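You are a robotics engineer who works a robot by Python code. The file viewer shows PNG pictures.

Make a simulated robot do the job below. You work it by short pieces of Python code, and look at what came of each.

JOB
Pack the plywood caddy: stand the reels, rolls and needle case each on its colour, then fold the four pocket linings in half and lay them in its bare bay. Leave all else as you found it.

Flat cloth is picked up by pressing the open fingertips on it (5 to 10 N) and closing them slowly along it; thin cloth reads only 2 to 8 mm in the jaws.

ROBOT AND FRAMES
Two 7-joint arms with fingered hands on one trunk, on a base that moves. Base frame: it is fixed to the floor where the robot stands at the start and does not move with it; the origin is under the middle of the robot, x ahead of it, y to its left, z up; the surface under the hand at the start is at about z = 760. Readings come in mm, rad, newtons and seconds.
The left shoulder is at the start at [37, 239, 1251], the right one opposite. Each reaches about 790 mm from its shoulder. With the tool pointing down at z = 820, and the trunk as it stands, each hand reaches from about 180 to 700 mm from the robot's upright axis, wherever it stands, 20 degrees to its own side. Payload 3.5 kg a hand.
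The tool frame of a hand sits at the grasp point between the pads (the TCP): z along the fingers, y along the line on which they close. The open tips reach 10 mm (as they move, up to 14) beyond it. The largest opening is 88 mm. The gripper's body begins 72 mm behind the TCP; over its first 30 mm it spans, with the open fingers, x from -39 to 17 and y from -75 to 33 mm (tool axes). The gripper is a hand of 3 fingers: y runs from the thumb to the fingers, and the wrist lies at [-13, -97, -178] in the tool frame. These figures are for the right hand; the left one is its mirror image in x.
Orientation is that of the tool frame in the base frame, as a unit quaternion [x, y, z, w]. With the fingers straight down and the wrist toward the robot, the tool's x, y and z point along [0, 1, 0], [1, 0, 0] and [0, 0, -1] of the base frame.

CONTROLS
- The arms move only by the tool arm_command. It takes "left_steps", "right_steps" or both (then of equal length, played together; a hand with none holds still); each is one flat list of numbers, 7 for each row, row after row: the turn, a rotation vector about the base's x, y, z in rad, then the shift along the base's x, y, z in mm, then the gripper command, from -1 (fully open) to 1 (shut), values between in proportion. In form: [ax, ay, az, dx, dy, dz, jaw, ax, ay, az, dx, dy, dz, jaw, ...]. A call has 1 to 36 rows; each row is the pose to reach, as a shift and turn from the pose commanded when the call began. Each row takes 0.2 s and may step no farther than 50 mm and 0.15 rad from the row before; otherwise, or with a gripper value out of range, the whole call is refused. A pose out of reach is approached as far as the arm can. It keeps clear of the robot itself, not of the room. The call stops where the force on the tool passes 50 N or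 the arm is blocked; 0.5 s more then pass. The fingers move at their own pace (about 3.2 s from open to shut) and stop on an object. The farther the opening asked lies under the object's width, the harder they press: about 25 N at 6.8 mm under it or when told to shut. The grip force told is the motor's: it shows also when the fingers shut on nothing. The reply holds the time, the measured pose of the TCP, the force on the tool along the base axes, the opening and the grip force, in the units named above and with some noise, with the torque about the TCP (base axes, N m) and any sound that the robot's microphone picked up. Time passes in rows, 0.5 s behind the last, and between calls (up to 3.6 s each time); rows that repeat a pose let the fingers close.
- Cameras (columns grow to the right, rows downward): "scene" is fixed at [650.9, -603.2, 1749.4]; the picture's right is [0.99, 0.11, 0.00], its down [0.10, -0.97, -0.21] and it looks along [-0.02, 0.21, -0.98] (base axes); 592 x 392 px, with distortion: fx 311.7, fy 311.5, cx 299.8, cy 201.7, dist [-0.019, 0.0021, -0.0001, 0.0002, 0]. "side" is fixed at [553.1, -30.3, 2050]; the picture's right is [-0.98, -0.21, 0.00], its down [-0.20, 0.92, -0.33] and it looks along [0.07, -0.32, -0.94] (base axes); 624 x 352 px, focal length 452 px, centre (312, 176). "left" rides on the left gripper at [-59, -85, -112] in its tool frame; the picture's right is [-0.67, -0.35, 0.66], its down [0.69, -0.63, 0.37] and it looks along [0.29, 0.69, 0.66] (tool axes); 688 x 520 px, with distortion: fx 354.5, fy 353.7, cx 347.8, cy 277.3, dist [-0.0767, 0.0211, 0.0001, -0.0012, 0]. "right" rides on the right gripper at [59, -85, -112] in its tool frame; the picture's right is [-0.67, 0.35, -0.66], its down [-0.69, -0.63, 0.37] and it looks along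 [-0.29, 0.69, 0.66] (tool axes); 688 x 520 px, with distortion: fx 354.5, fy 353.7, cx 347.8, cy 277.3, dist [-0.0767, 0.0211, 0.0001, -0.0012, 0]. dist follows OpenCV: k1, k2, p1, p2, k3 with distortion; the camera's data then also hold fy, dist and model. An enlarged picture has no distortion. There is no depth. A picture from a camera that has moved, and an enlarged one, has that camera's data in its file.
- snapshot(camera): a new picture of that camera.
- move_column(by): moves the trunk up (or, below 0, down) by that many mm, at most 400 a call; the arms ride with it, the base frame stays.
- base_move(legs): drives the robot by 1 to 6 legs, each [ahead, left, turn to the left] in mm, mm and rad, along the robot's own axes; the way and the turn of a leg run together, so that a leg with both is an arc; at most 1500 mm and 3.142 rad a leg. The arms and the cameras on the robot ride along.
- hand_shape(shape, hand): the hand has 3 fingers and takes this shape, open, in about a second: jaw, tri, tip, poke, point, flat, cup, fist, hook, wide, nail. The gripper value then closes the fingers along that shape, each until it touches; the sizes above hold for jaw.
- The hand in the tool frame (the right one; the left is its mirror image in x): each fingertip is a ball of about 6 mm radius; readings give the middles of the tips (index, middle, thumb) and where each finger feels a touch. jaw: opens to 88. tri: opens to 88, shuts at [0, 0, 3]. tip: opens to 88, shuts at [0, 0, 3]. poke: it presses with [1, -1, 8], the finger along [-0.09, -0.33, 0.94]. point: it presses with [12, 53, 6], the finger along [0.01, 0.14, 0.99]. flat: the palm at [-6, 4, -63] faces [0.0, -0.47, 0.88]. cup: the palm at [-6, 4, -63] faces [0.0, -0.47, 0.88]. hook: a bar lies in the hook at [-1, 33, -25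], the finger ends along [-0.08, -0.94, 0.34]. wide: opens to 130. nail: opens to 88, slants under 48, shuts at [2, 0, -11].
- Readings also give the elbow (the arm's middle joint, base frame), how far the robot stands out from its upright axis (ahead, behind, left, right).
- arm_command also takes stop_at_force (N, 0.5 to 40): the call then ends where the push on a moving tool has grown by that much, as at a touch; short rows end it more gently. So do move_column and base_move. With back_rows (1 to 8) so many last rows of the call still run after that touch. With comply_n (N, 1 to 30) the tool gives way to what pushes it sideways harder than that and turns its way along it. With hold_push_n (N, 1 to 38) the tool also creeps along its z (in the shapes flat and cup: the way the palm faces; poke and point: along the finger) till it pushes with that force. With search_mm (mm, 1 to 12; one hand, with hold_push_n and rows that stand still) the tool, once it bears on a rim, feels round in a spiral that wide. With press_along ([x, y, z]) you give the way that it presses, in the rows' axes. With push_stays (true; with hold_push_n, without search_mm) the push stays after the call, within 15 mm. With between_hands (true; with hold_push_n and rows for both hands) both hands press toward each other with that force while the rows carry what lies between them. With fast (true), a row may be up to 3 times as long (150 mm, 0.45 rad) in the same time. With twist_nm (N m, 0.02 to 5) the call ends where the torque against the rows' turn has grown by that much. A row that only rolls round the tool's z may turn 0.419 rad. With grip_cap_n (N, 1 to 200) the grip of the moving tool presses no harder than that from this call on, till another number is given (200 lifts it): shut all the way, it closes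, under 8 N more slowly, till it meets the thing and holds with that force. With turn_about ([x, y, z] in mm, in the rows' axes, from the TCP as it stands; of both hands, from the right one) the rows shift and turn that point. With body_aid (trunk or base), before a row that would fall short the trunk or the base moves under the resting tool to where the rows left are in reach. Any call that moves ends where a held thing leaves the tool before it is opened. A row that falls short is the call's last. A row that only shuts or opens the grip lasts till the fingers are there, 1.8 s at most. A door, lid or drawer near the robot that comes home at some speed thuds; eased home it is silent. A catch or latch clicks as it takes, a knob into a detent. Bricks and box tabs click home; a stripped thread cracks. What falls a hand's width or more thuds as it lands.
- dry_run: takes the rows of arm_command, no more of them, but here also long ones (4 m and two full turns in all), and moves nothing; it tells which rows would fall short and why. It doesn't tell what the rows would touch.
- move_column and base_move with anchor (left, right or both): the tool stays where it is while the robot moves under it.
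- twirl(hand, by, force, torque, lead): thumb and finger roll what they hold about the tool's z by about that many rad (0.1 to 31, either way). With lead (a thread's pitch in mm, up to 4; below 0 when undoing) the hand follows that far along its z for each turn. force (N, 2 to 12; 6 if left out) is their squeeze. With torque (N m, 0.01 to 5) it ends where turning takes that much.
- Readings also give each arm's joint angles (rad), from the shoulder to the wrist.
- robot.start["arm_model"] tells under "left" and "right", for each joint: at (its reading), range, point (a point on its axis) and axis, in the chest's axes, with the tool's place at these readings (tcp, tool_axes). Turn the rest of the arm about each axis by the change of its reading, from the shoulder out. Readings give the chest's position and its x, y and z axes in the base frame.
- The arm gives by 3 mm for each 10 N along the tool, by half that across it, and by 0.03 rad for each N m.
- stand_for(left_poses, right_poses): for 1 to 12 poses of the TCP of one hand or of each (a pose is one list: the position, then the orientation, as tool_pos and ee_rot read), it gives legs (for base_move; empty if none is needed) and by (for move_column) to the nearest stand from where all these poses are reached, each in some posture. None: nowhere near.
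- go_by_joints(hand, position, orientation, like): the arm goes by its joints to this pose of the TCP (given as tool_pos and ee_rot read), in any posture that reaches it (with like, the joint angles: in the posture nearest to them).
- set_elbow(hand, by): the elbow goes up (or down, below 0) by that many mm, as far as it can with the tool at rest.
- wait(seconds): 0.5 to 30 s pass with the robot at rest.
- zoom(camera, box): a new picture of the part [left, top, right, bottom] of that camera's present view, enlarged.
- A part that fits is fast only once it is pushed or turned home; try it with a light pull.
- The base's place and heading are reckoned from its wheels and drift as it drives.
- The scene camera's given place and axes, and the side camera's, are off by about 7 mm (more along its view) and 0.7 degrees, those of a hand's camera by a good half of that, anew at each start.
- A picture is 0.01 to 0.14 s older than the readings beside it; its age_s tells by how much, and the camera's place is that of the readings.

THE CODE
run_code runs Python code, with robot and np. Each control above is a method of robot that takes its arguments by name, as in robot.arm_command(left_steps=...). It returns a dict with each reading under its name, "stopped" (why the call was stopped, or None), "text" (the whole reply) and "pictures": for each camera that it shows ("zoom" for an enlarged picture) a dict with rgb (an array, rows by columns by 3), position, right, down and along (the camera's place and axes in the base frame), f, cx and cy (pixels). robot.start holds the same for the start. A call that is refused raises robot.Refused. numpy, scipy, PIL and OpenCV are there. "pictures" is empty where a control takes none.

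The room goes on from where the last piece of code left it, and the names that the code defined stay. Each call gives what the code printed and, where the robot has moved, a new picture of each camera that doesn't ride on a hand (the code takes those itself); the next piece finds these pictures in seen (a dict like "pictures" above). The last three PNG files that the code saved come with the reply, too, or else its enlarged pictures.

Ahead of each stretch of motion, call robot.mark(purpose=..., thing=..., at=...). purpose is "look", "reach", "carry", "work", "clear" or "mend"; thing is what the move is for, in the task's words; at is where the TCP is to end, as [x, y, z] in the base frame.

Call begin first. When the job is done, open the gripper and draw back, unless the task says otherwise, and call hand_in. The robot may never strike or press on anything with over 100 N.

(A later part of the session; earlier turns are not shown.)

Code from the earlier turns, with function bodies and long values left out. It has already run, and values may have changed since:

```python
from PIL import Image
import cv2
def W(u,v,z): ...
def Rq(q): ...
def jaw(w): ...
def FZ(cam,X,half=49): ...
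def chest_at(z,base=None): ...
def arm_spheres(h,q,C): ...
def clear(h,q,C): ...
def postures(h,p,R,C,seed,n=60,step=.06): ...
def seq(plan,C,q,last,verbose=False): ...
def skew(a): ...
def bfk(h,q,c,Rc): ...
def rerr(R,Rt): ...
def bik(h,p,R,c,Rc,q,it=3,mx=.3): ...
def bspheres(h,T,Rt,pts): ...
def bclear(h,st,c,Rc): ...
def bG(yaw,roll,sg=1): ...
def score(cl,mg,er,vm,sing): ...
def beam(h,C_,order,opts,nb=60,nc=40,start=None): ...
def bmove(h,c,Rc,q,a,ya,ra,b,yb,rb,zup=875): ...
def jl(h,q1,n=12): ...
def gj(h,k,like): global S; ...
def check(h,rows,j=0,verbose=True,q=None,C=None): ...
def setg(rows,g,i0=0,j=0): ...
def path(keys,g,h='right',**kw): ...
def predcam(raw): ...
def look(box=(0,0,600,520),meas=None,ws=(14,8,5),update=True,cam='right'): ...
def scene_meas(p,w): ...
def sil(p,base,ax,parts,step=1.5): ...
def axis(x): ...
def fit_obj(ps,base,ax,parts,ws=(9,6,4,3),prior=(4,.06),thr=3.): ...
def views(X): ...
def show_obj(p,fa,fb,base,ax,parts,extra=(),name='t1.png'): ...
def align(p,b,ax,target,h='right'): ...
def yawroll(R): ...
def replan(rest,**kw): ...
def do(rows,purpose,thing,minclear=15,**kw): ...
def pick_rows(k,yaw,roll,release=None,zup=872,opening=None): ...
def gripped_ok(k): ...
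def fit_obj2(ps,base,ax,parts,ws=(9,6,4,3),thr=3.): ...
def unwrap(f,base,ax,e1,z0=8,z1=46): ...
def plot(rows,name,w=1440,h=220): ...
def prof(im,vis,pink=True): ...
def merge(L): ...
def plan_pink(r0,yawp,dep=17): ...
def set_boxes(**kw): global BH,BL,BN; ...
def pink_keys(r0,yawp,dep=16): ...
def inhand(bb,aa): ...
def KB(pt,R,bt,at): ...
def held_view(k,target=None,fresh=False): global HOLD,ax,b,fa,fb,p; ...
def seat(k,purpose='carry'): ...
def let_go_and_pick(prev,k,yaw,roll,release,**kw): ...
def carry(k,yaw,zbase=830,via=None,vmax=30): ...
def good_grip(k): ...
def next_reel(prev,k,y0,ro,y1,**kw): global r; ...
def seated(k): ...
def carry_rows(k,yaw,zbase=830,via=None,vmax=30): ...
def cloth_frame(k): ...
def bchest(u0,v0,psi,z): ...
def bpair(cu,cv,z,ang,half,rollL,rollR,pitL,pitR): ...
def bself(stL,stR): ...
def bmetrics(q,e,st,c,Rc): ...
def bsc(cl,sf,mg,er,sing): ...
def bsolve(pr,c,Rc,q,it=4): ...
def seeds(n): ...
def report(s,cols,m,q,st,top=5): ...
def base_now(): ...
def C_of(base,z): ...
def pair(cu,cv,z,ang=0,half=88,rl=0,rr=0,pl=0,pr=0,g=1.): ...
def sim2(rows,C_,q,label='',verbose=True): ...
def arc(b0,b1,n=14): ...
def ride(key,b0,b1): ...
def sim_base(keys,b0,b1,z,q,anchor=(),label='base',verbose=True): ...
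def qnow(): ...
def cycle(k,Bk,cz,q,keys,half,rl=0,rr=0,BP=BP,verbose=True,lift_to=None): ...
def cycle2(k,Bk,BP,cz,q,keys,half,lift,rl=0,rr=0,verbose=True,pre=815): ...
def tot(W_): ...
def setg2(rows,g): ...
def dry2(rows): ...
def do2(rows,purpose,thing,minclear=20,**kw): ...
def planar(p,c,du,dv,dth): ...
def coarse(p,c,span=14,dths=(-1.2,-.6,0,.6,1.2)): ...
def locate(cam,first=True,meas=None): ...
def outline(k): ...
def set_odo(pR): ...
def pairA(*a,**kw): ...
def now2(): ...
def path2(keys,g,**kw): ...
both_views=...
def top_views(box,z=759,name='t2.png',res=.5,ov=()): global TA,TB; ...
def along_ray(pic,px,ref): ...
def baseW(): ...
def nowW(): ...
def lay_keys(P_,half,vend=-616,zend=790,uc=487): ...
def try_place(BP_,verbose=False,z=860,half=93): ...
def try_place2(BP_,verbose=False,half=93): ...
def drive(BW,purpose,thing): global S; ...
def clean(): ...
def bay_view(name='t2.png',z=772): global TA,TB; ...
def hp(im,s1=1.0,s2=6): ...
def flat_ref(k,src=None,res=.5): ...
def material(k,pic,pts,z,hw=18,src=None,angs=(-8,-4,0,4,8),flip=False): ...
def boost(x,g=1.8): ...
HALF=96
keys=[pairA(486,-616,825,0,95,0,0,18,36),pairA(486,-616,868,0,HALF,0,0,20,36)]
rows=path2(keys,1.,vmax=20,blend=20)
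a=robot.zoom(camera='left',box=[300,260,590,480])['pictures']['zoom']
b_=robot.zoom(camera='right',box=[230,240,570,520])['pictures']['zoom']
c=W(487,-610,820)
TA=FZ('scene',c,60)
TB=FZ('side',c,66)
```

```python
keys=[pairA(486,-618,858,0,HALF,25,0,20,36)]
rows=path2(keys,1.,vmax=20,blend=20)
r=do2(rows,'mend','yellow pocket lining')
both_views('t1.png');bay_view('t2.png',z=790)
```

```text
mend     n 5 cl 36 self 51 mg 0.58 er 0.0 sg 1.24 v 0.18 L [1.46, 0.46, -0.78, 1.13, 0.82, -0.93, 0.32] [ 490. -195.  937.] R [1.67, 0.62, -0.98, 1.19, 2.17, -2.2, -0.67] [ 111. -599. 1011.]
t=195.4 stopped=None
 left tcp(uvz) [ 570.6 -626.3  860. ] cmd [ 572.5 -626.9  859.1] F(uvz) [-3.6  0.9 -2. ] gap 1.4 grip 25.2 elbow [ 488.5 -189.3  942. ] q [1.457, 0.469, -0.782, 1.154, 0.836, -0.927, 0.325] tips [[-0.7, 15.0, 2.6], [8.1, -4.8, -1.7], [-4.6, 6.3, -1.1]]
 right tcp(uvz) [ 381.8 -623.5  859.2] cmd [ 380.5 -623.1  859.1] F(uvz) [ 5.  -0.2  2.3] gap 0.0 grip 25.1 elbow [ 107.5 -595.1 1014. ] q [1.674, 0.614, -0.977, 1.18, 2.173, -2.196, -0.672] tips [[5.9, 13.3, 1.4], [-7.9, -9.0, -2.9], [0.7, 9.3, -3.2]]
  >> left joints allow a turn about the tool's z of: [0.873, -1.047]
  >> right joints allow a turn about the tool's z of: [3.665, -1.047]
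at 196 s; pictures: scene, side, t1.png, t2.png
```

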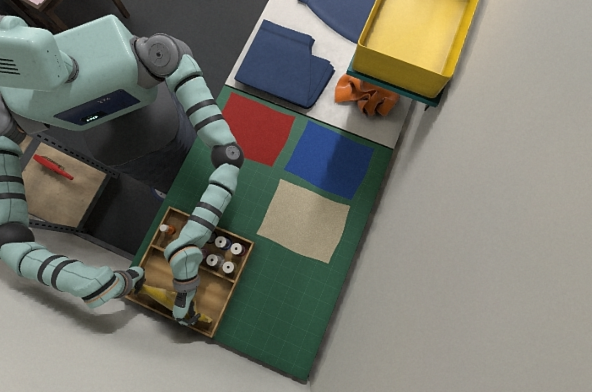

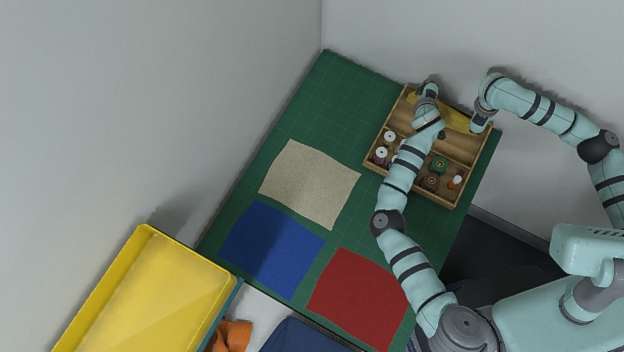

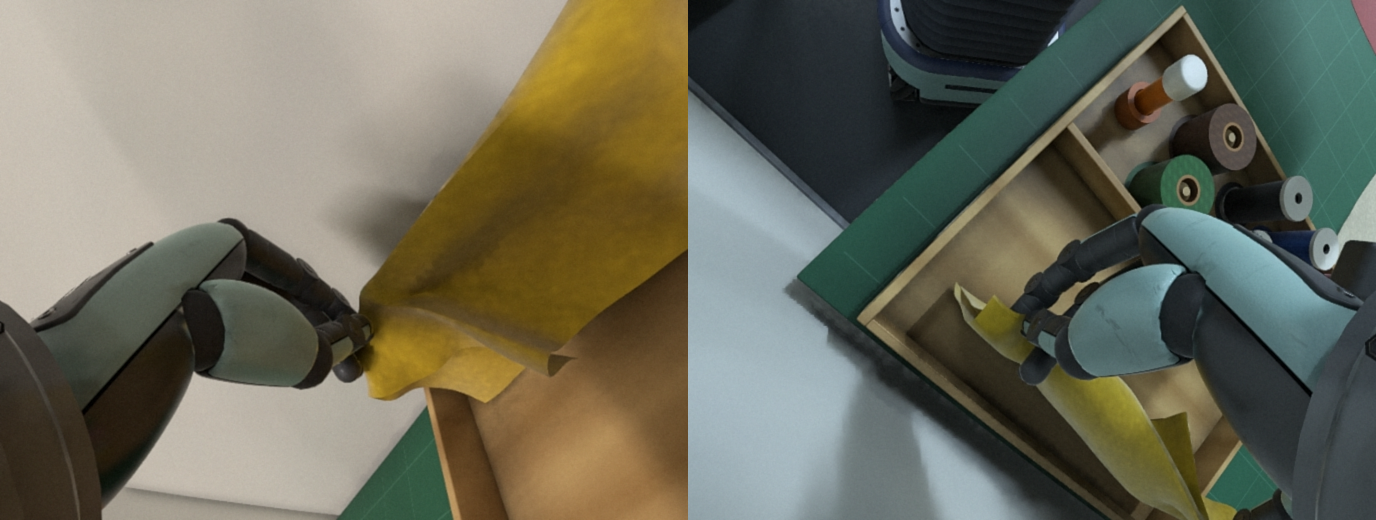

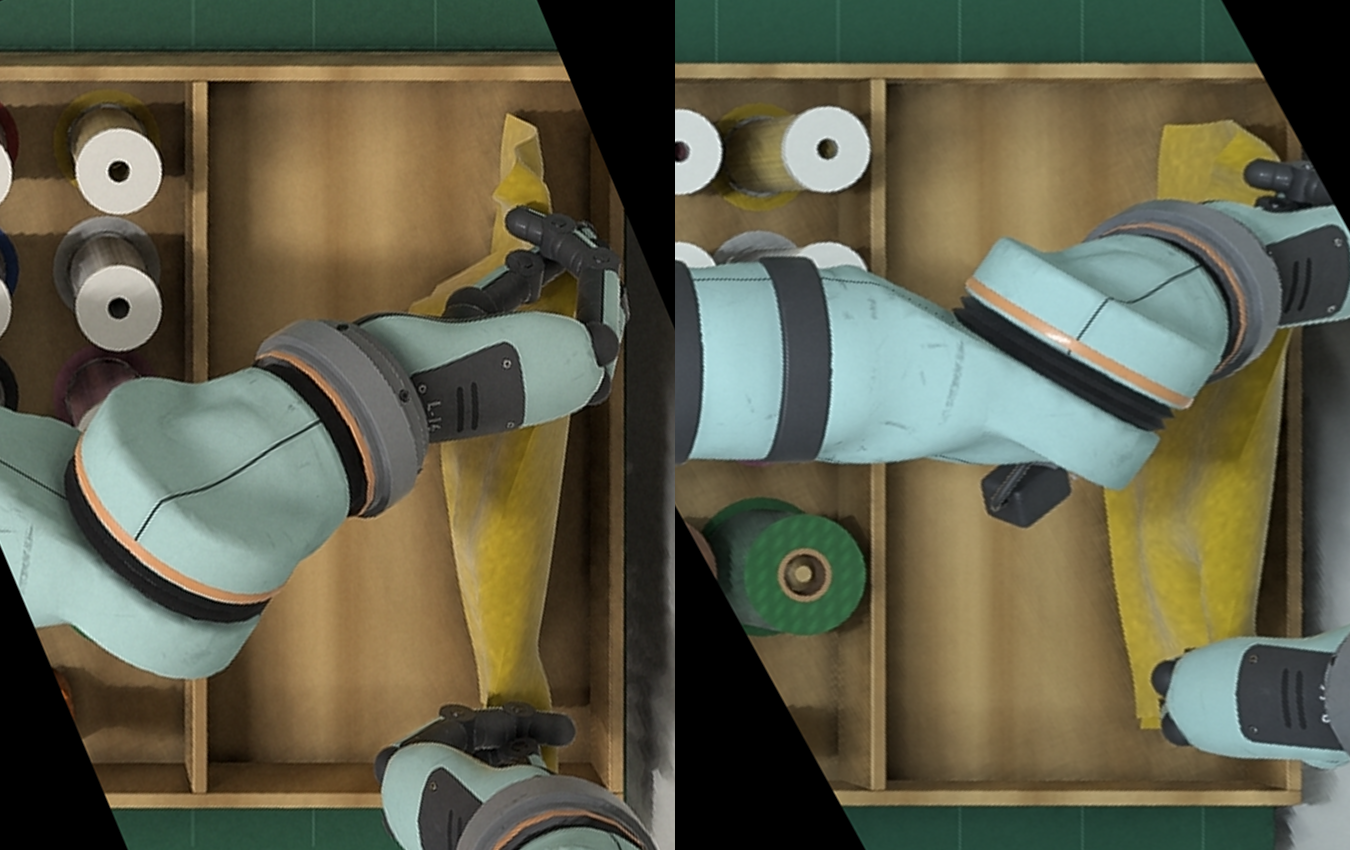

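```python
keys=[pairA(492,-570,868,0,HALF,25,0,10,28),pairA(486,-512,866,0,HALF,25,0,0,18)]
rows=path2(keys,1.,vmax=22,blend=20)
r=do2(rows,'mend','yellow pocket lining')
both_views('t1.png');bay_view('t2.png',z=790)
```

```text
mend     n 6 cl 38 self 49 mg 0.45 er 0.0 sg 1.20 v 0.12 L [1.45, 0.67, -0.79, 1.45, 1.22, -1.48, 0.42] [ 528. -145.  960.] R [1.65, 0.59, -0.94, 1.31, 2.42, -2.12, -0.52] [ 116. -593. 1005.]
t=197.6 stopped=None
 left tcp(uvz) [ 573.  -519.6  867.5] cmd [ 574.6 -520.9  867.1] F(uvz) [-5.1 -0.1  0.3] gap 1.4 grip 25.0 elbow [ 525.1 -140.8  962. ] q [1.45, 0.684, -0.787, 1.47, 1.23, -1.487, 0.429] tips [[-0.3, 14.9, 3.6], [8.1, -4.8, -1.7], [-4.7, 8.1, -2.1]]
 right tcp(uvz) [ 383.1 -517.2  867.6] cmd [ 382.6 -517.1  867.1] F(uvz) [ 4.9 -2.4  0.2] gap 0.0 grip 25.0 elbow [ 113.6 -591.2 1009. ] q [1.663, 0.585, -0.951, 1.307, 2.423, -2.115, -0.518] tips [[5.9, 13.3, 1.4], [-7.9, -9.0, -2.9], [0.7, 9.3, -3.2]]
  >> left joints allow a turn about the tool's z of: [1.222, -1.047]
  >> right joints allow a turn about the tool's z of: [2.793, -0.524]
at 198 s; pictures: scene, side, t1.png, t2.png
```

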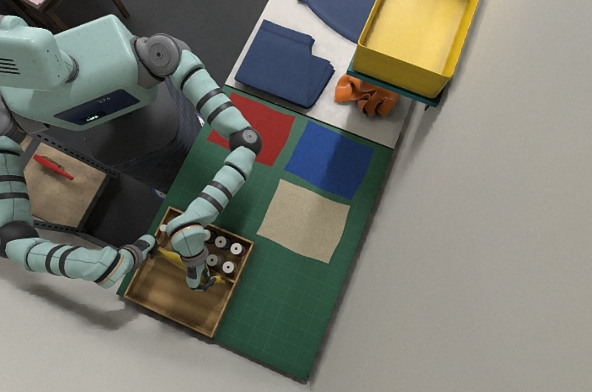

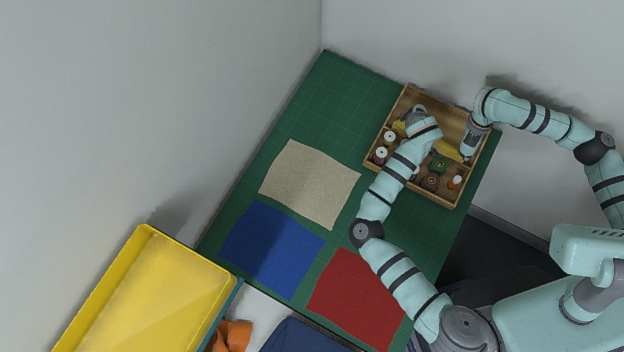

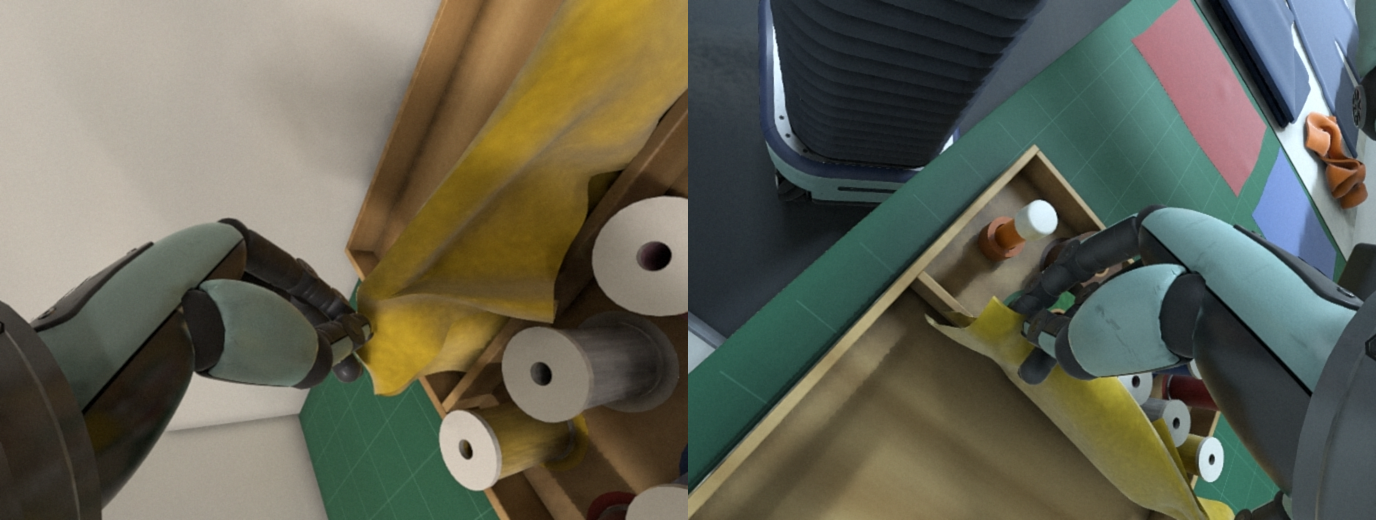

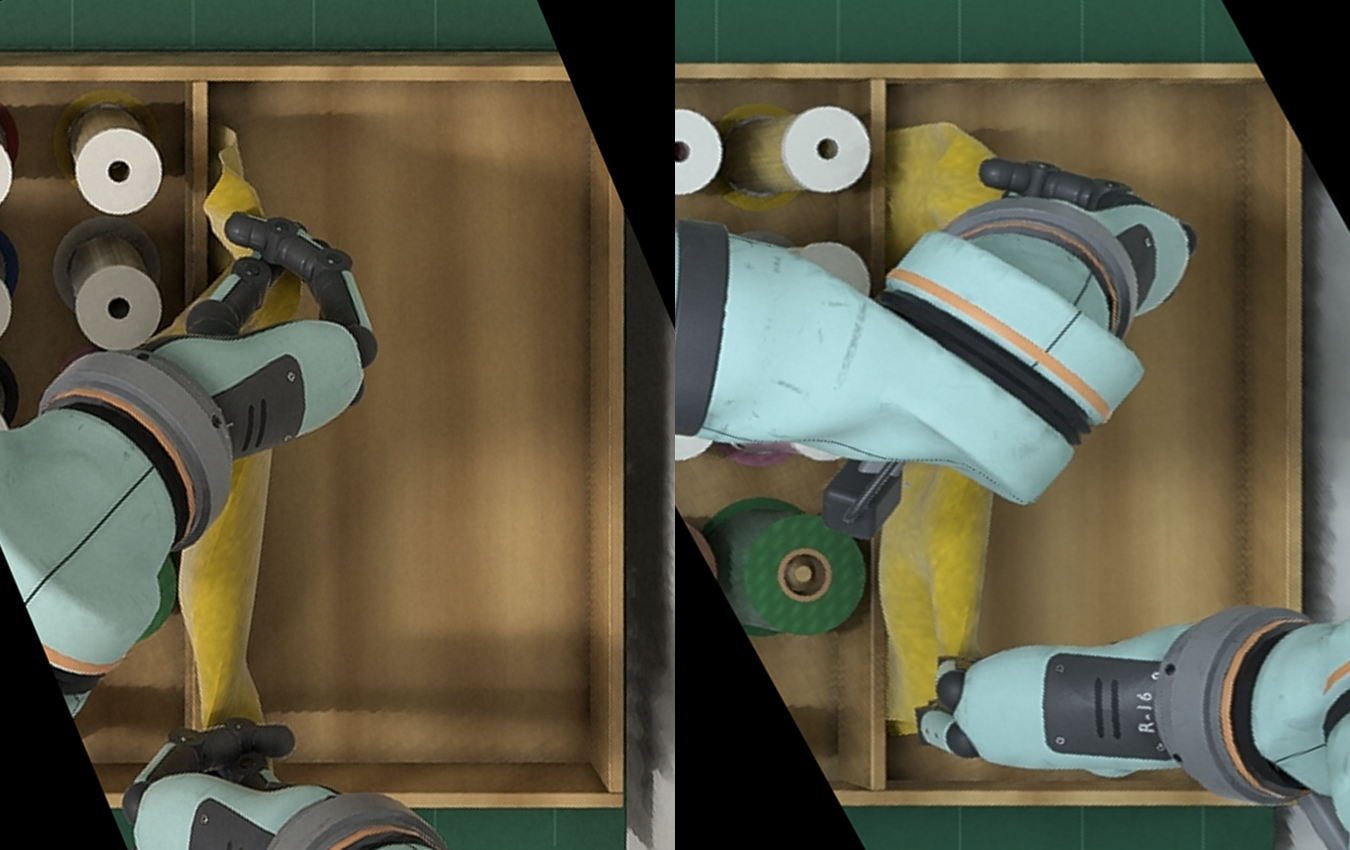

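```python
keys=[pairA(486,-517,850,1,HALF,25,0,0,18),pairA(486,-550,820,3,HALF,25,0,0,24),pairA(486,-600,800,5,HALF,25,0,3,32)]
rows=path2(keys,1.,vmax=16,blend=20)
r=do2(rows,'work','yellow pocket lining')
both_views('t1.png');bay_view('t2.png',z=775)
```

```text
work     n 9 cl 30 self 41 mg 0.46 er 0.0 sg 1.21 v 0.07 L [1.51, 0.39, -0.87, 0.99, 0.95, -1.17, 0.36] [ 475. -214.  946.] R [1.54, 0.57, -0.93, 1.17, 2.07, -2.12, -0.83] [ 107. -593.  972.]
t=200.0 stopped=None
 left tcp(uvz) [ 570.4 -600.6  801.8] cmd [ 572.6 -600.5  801.1] F(uvz) [-4.3  1.3  0.1] gap 1.4 grip 24.9 elbow [ 474.8 -210.1  948. ] q [1.515, 0.41, -0.887, 1.023, 0.969, -1.187, 0.384] tips [[-0.3, 14.9, 3.6], [8.1, -4.8, -1.7], [-4.7, 8.1, -2.1]]
 right tcp(uvz) [ 381.7 -613.8  801.4] cmd [ 381.1 -613.5  801.1] F(uvz) [4.8 1.  0.7] gap 0.0 grip 24.8 elbow [ 104.1 -590.9  972. ] q [1.545, 0.565, -0.916, 1.176, 2.073, -2.142, -0.812] tips [[5.9, 13.3, 1.4], [-7.9, -9.0, -2.9], [0.7, 9.3, -3.2]]
  >> left joints allow a turn about the tool's z of: [0.698, -0.873]
  >> right joints allow a turn about the tool's z of: [3.84, -0.698]
at 200 s; pictures: scene, side, t1.png, t2.png
```

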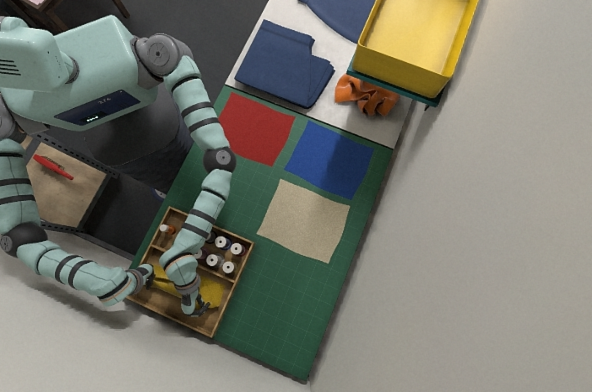

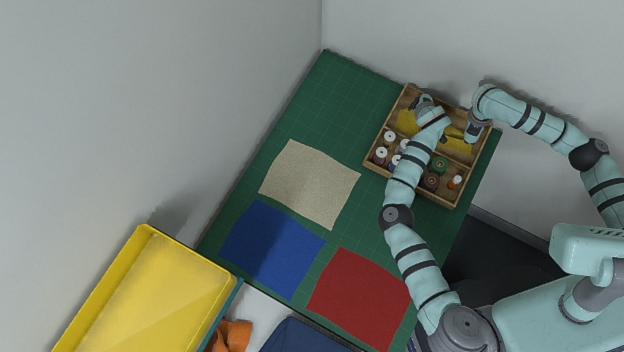

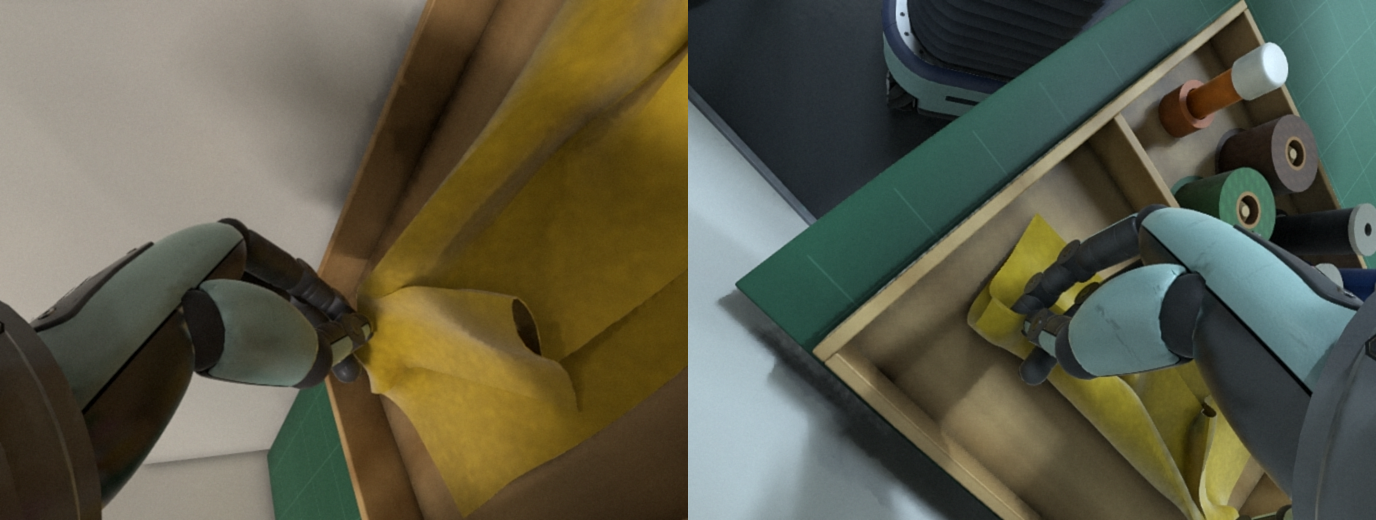

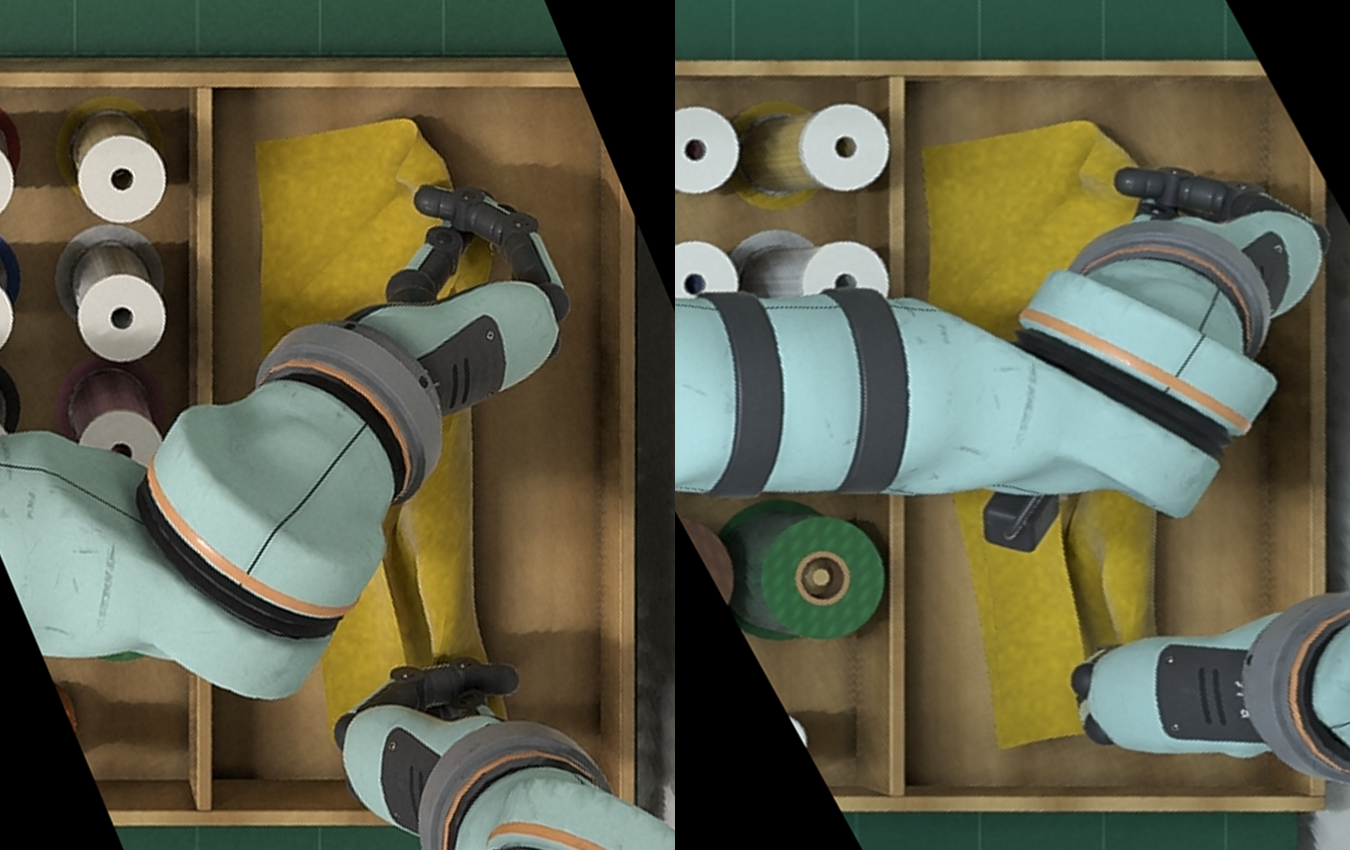

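```python
keys=[pairA(486,-610,793,1,HALF,25,0,10,34)]
rows=path2(keys,1.,vmax=14,blend=10)
last=rows[-1]
rows+= [[(last[0][0],last[0][1],jaw(34)),last[1]]]
r=do2(rows,'work','yellow pocket lining')
both_views('t1.png');bay_view('t2.png',z=775)
```

```text
work     n 3 cl 20 self 43 mg 0.69 er 0.0 sg 1.30 v 0.12 L [1.48, 0.41, -0.89, 0.99, 0.89, -0.95, 0.29] [ 478. -207.  935.] R [1.53, 0.57, -0.93, 1.18, 2.01, -2.11, -0.76] [ 108. -592.  966.]
NOT RUN
at 200 s; pictures: t1.png, t2.png
```

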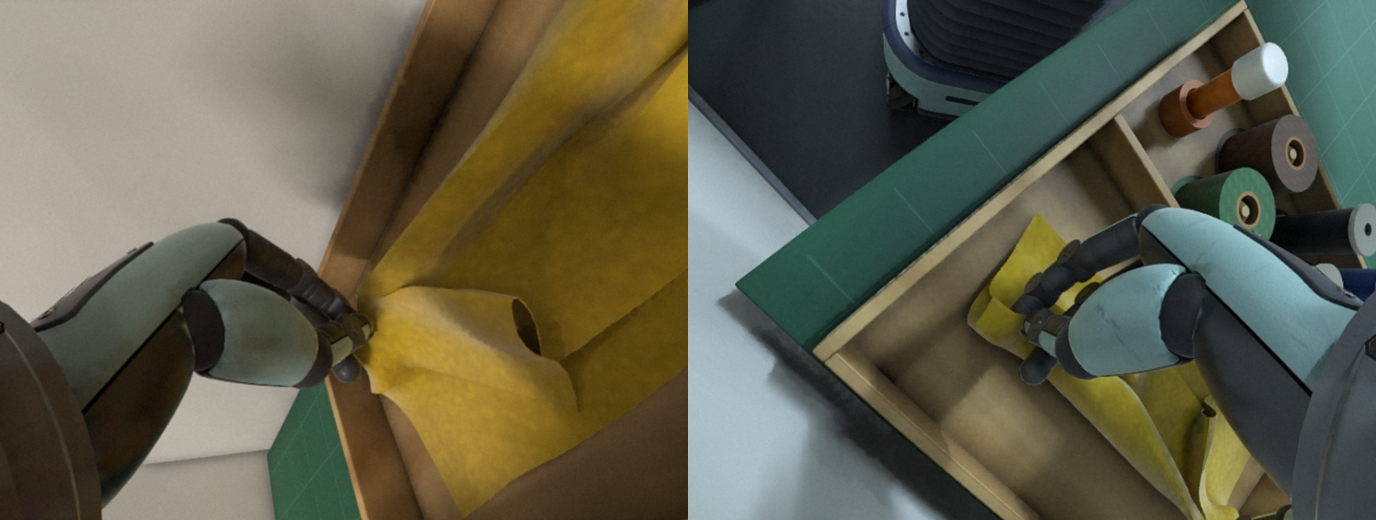

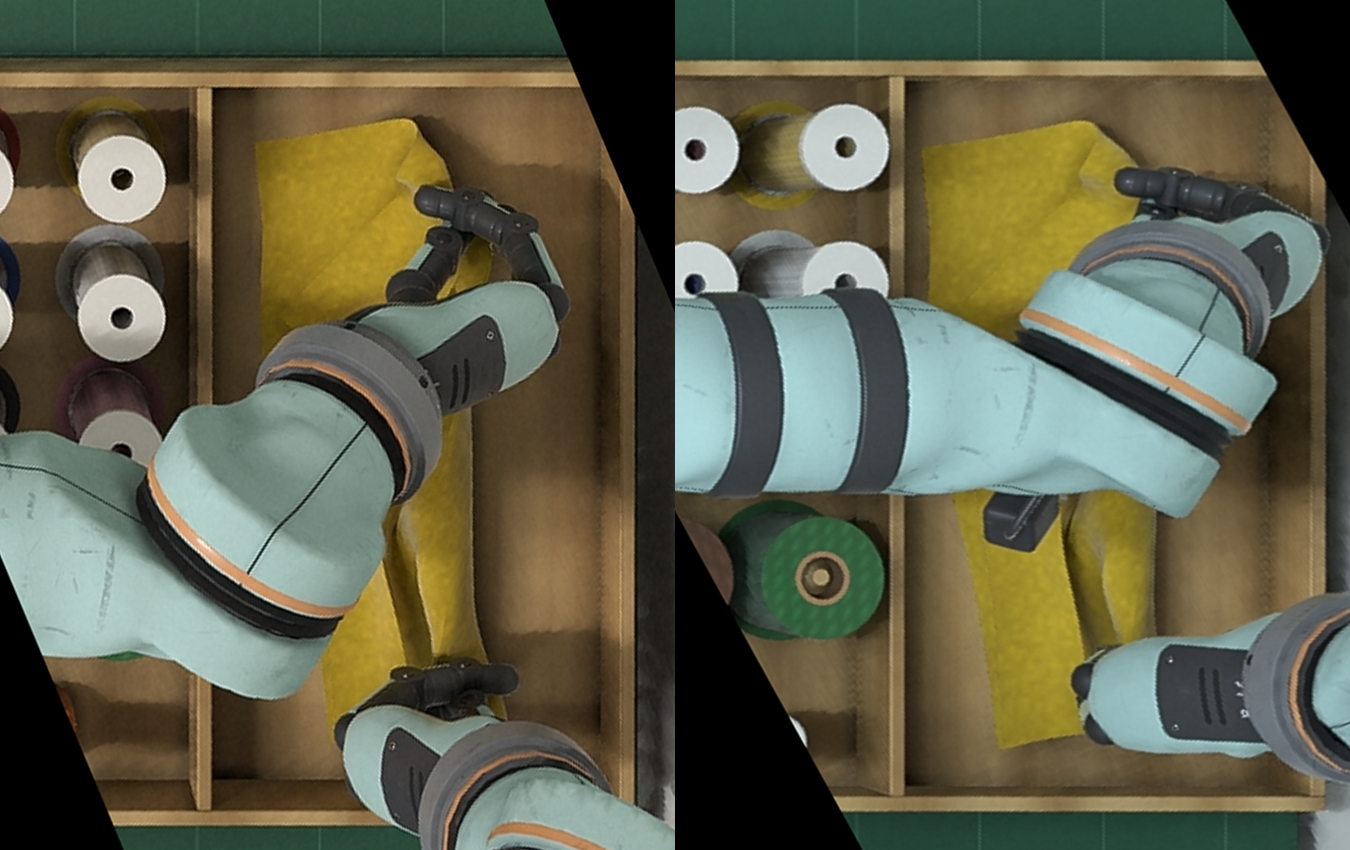

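```python
a=robot.zoom(camera='left',box=[330,200,688,520])['pictures']['zoom'];b_=robot.zoom(camera='right',box=[250,190,590,520])['pictures']['zoom']
Image.fromarray(boost(a['rgb'],1.6)).resize((1200,900),Image.LANCZOS).save('t1.png');Image.fromarray(boost(b_['rgb'],1.2)).resize((1200,900),Image.LANCZOS).save('t2.png')
c=W(440,-580,780);TA=FZ('scene',c,50);TB=FZ('side',c,52)
Image.fromarray(np.hstack([cv2.resize(boost(TA['rgb'],1.3),(900,900*TA['rgb'].shape[0]//TA['rgb'].shape[1]))[:500],cv2.resize(boost(TB['rgb'],1.3),(900,900*TB['rgb'].shape[0]//TB['rgb'].shape[1]))[:500]])).save('t3.png')
```

```text
at 200 s; pictures: t1.png, t2.png, t3.png
```

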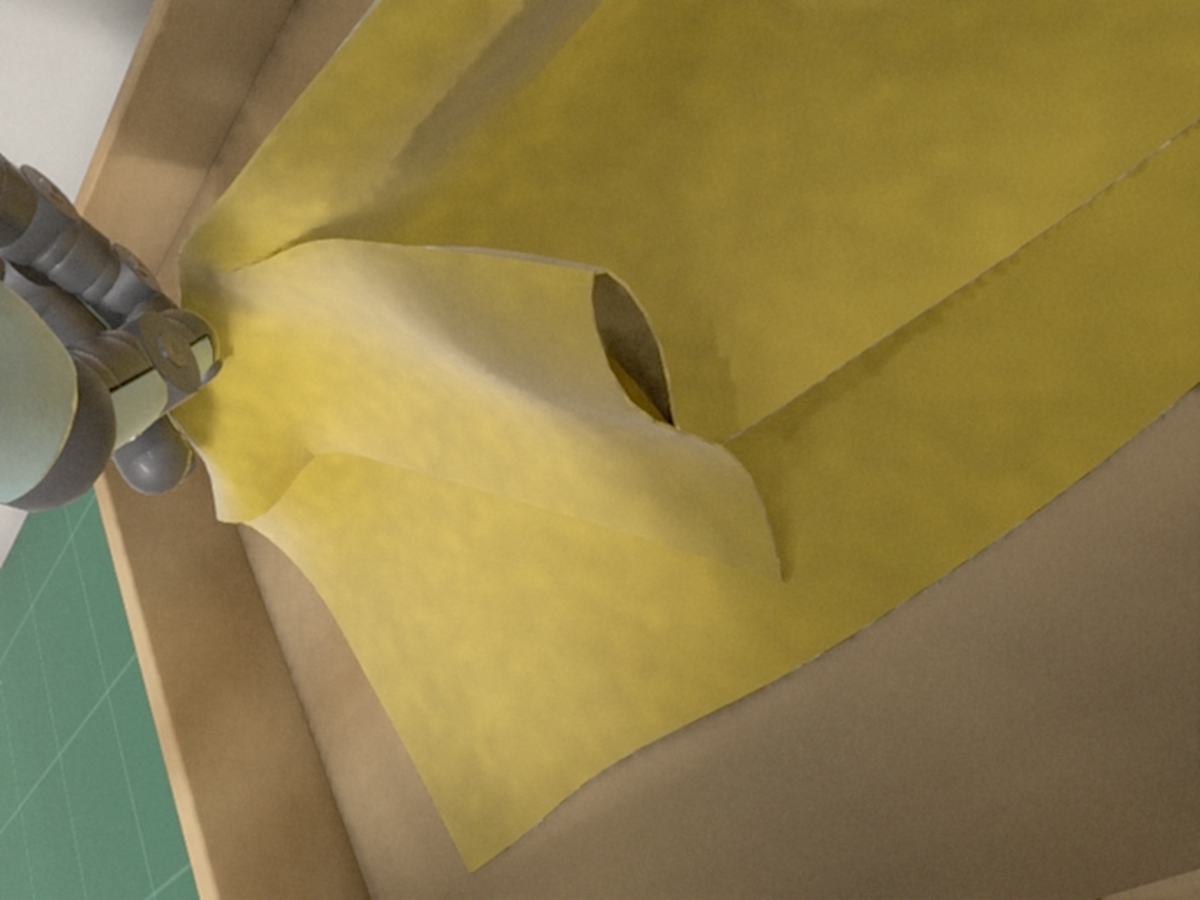

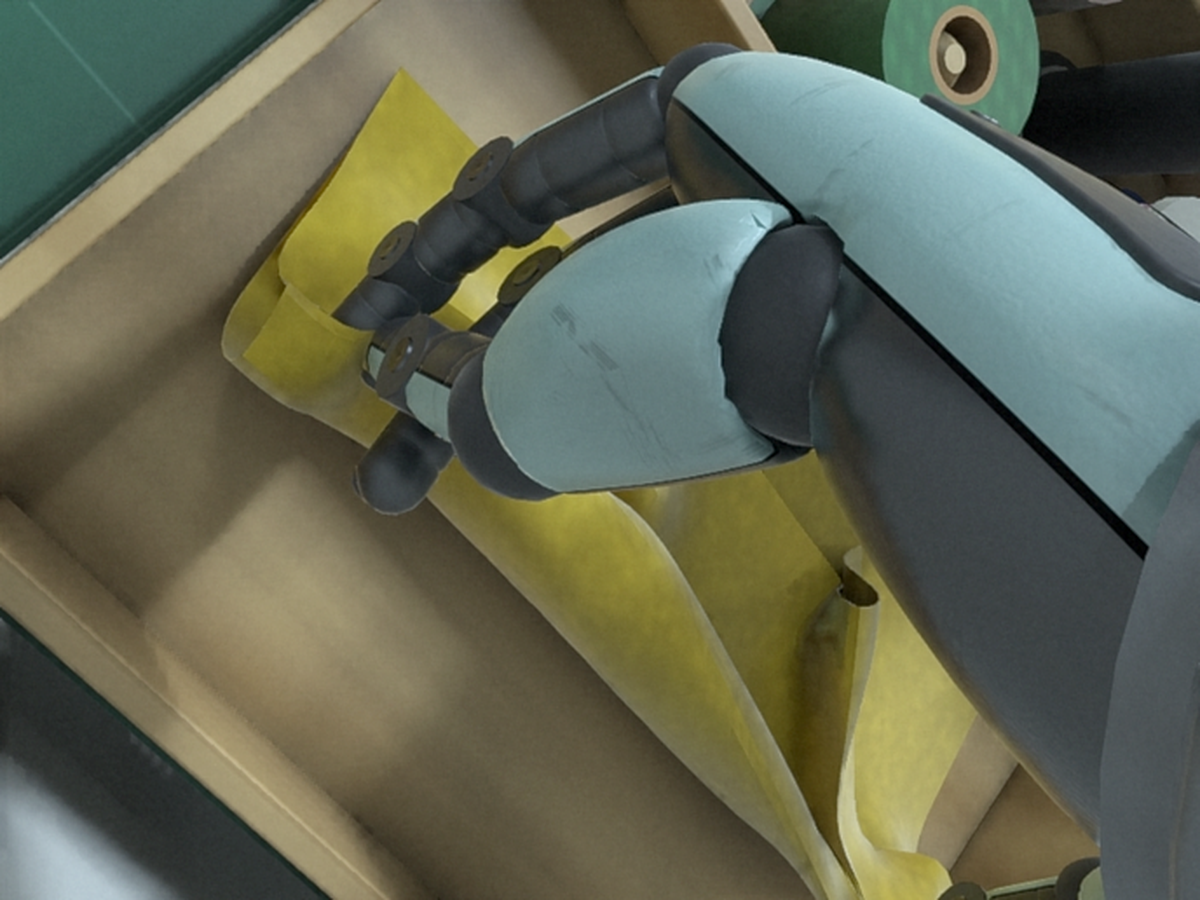

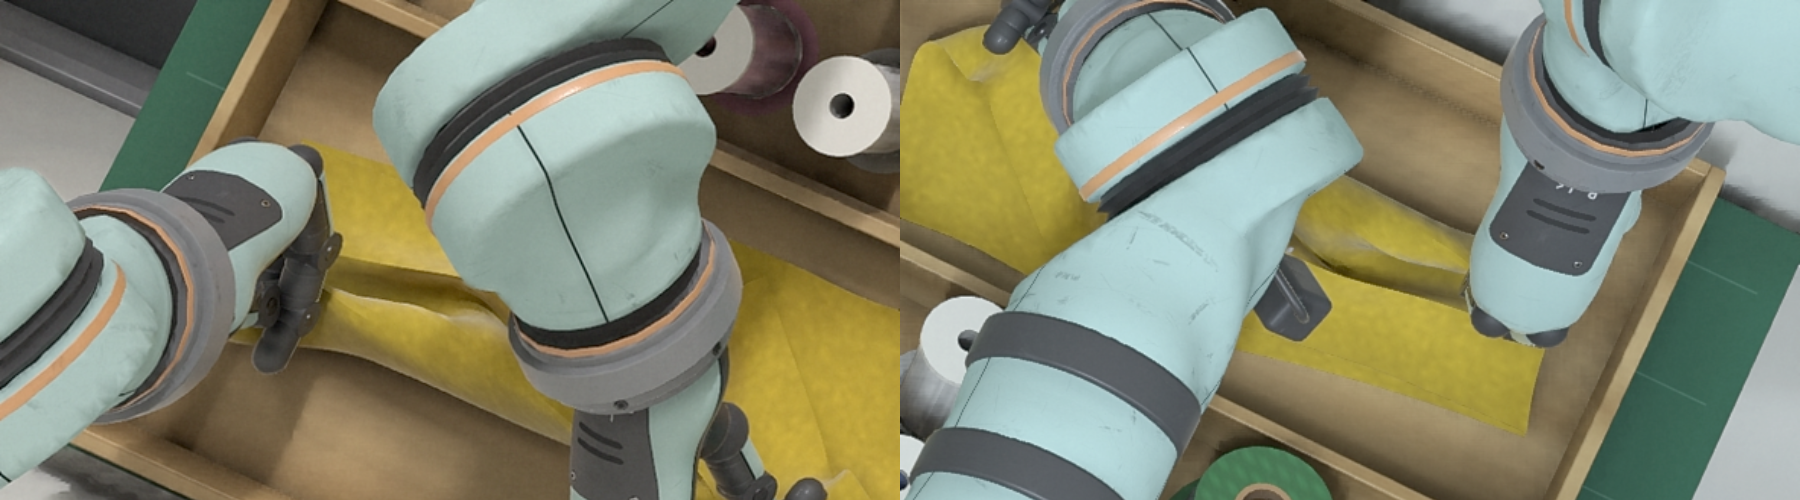

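```python
keys=[pairA(486,-607,797,2,HALF,25,0,8,34)]
rows=path2(keys,1.,vmax=14,blend=10)
last=rows[-1]
rows+= [[(last[0][0],last[0][1],jaw(36)),last[1]]]
r=do2(rows,'work','yellow pocket lining')
both_views('t1.png');bay_view('t2.png',z=775)
```

```text
work     n 3 cl 25 self 42 mg 0.70 er 0.0 sg 1.30 v 0.09 L [1.49, 0.41, -0.89, 1.0, 0.92, -1.02, 0.31] [ 479. -209.  939.] R [1.54, 0.57, -0.93, 1.19, 2.02, -2.12, -0.77] [ 108. -593.  968.]
t=202.0 stopped=None
 left tcp(uvz) [ 573.4 -612.6  797.6] cmd [ 572.7 -612.6  798.1] F(uvz) [-0.6  0.6  0. ] gap 35.0 grip 0.0 elbow [ 476.5 -205.4  941.1] q [1.487, 0.417, -0.883, 1.012, 0.92, -1.028, 0.311] tips [[-5.1, 24.4, 2.9], [9.4, 23.9, 3.0], [-0.5, -25.2, 2.9]]
 right tcp(uvz) [ 380.7 -615.8  797.5] cmd [ 380.7 -615.4  798.1] F(uvz) [-0.2  1.2  1.8] gap 0.0 grip 25.0 elbow [ 104.1 -590.9  970. ] q [1.543, 0.567, -0.932, 1.187, 2.037, -2.124, -0.766] tips [[7.6, 11.7, 1.4], [-7.9, -9.0, -2.9], [-0.2, 9.9, -2.9]]
  >> left joints allow a turn about the tool's z of: [0.698, -0.873]
  >> right joints allow a turn about the tool's z of: [3.84, -0.698]
at 202 s; pictures: scene, side, t1.png, t2.png
```

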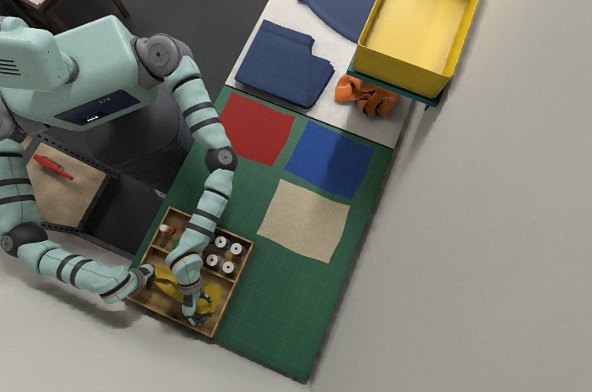

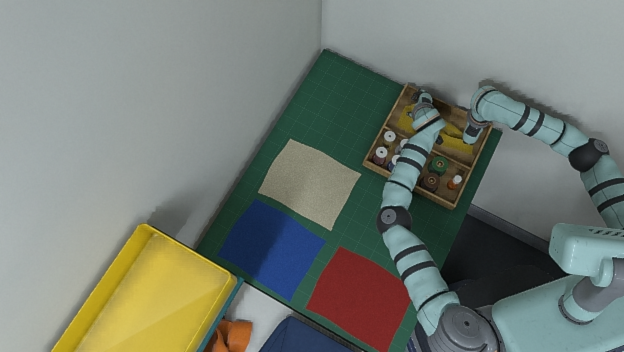

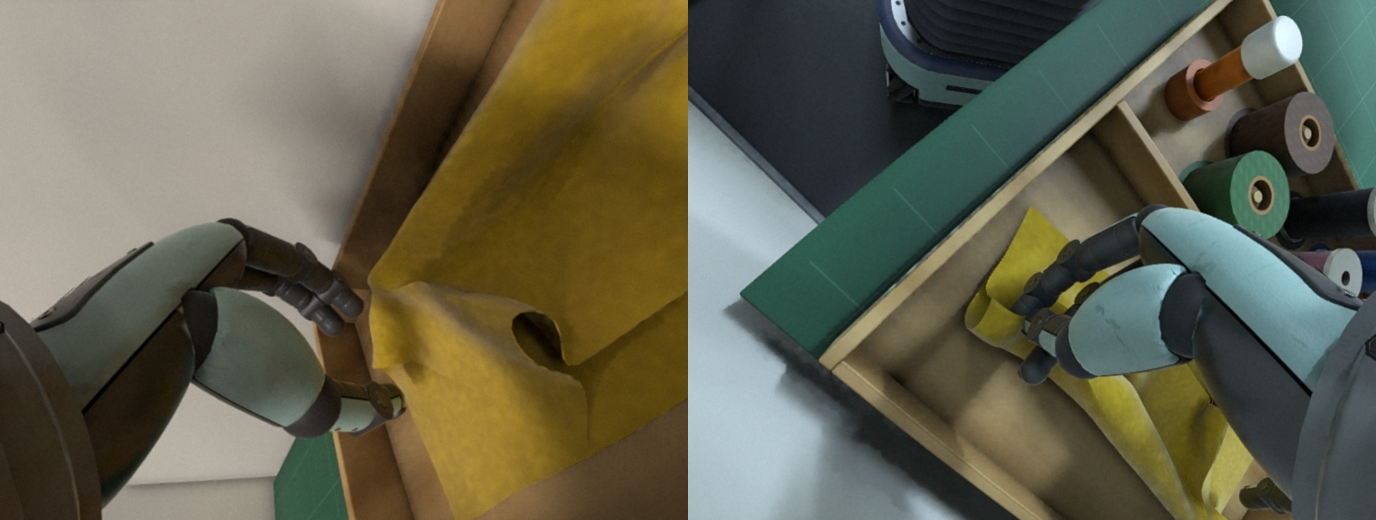

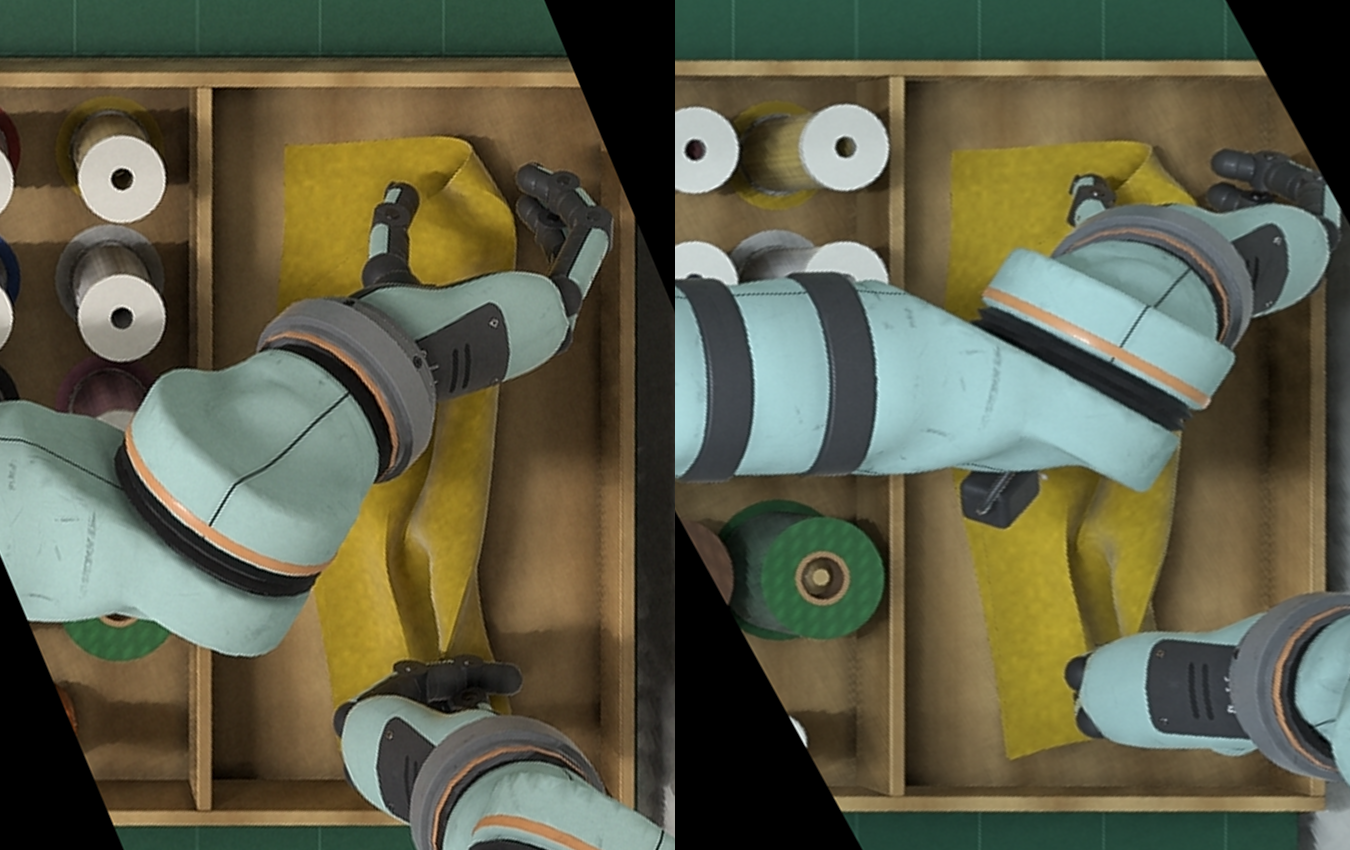

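```python
a=robot.zoom(camera='left',box=[330,250,630,520])['pictures']['zoom'];b_=robot.zoom(camera='right',box=[420,380,620,520])['pictures']['zoom']
Image.fromarray(boost(a['rgb'],1.6)).resize((1200,900),Image.LANCZOS).save('t1.png');Image.fromarray(boost(b_['rgb'],1.2)).resize((1200,900),Image.LANCZOS).save('t2.png')
c=W(580,-585,780);TA=FZ('scene',c,30);TB=FZ('side',c,32)
Image.fromarray(np.hstack([cv2.resize(boost(TA['rgb'],1.3),(900,900*TA['rgb'].shape[0]//TA['rgb'].shape[1]))[:500],cv2.resize(boost(TB['rgb'],1.3),(900,900*TB['rgb'].shape[0]//TB['rgb'].shape[1]))[:500]])).save('t3.png')
ZL,ZR=predcam(a),predcam(b_)
```

```text
at 202 s; pictures: t1.png, t2.png, t3.png
```

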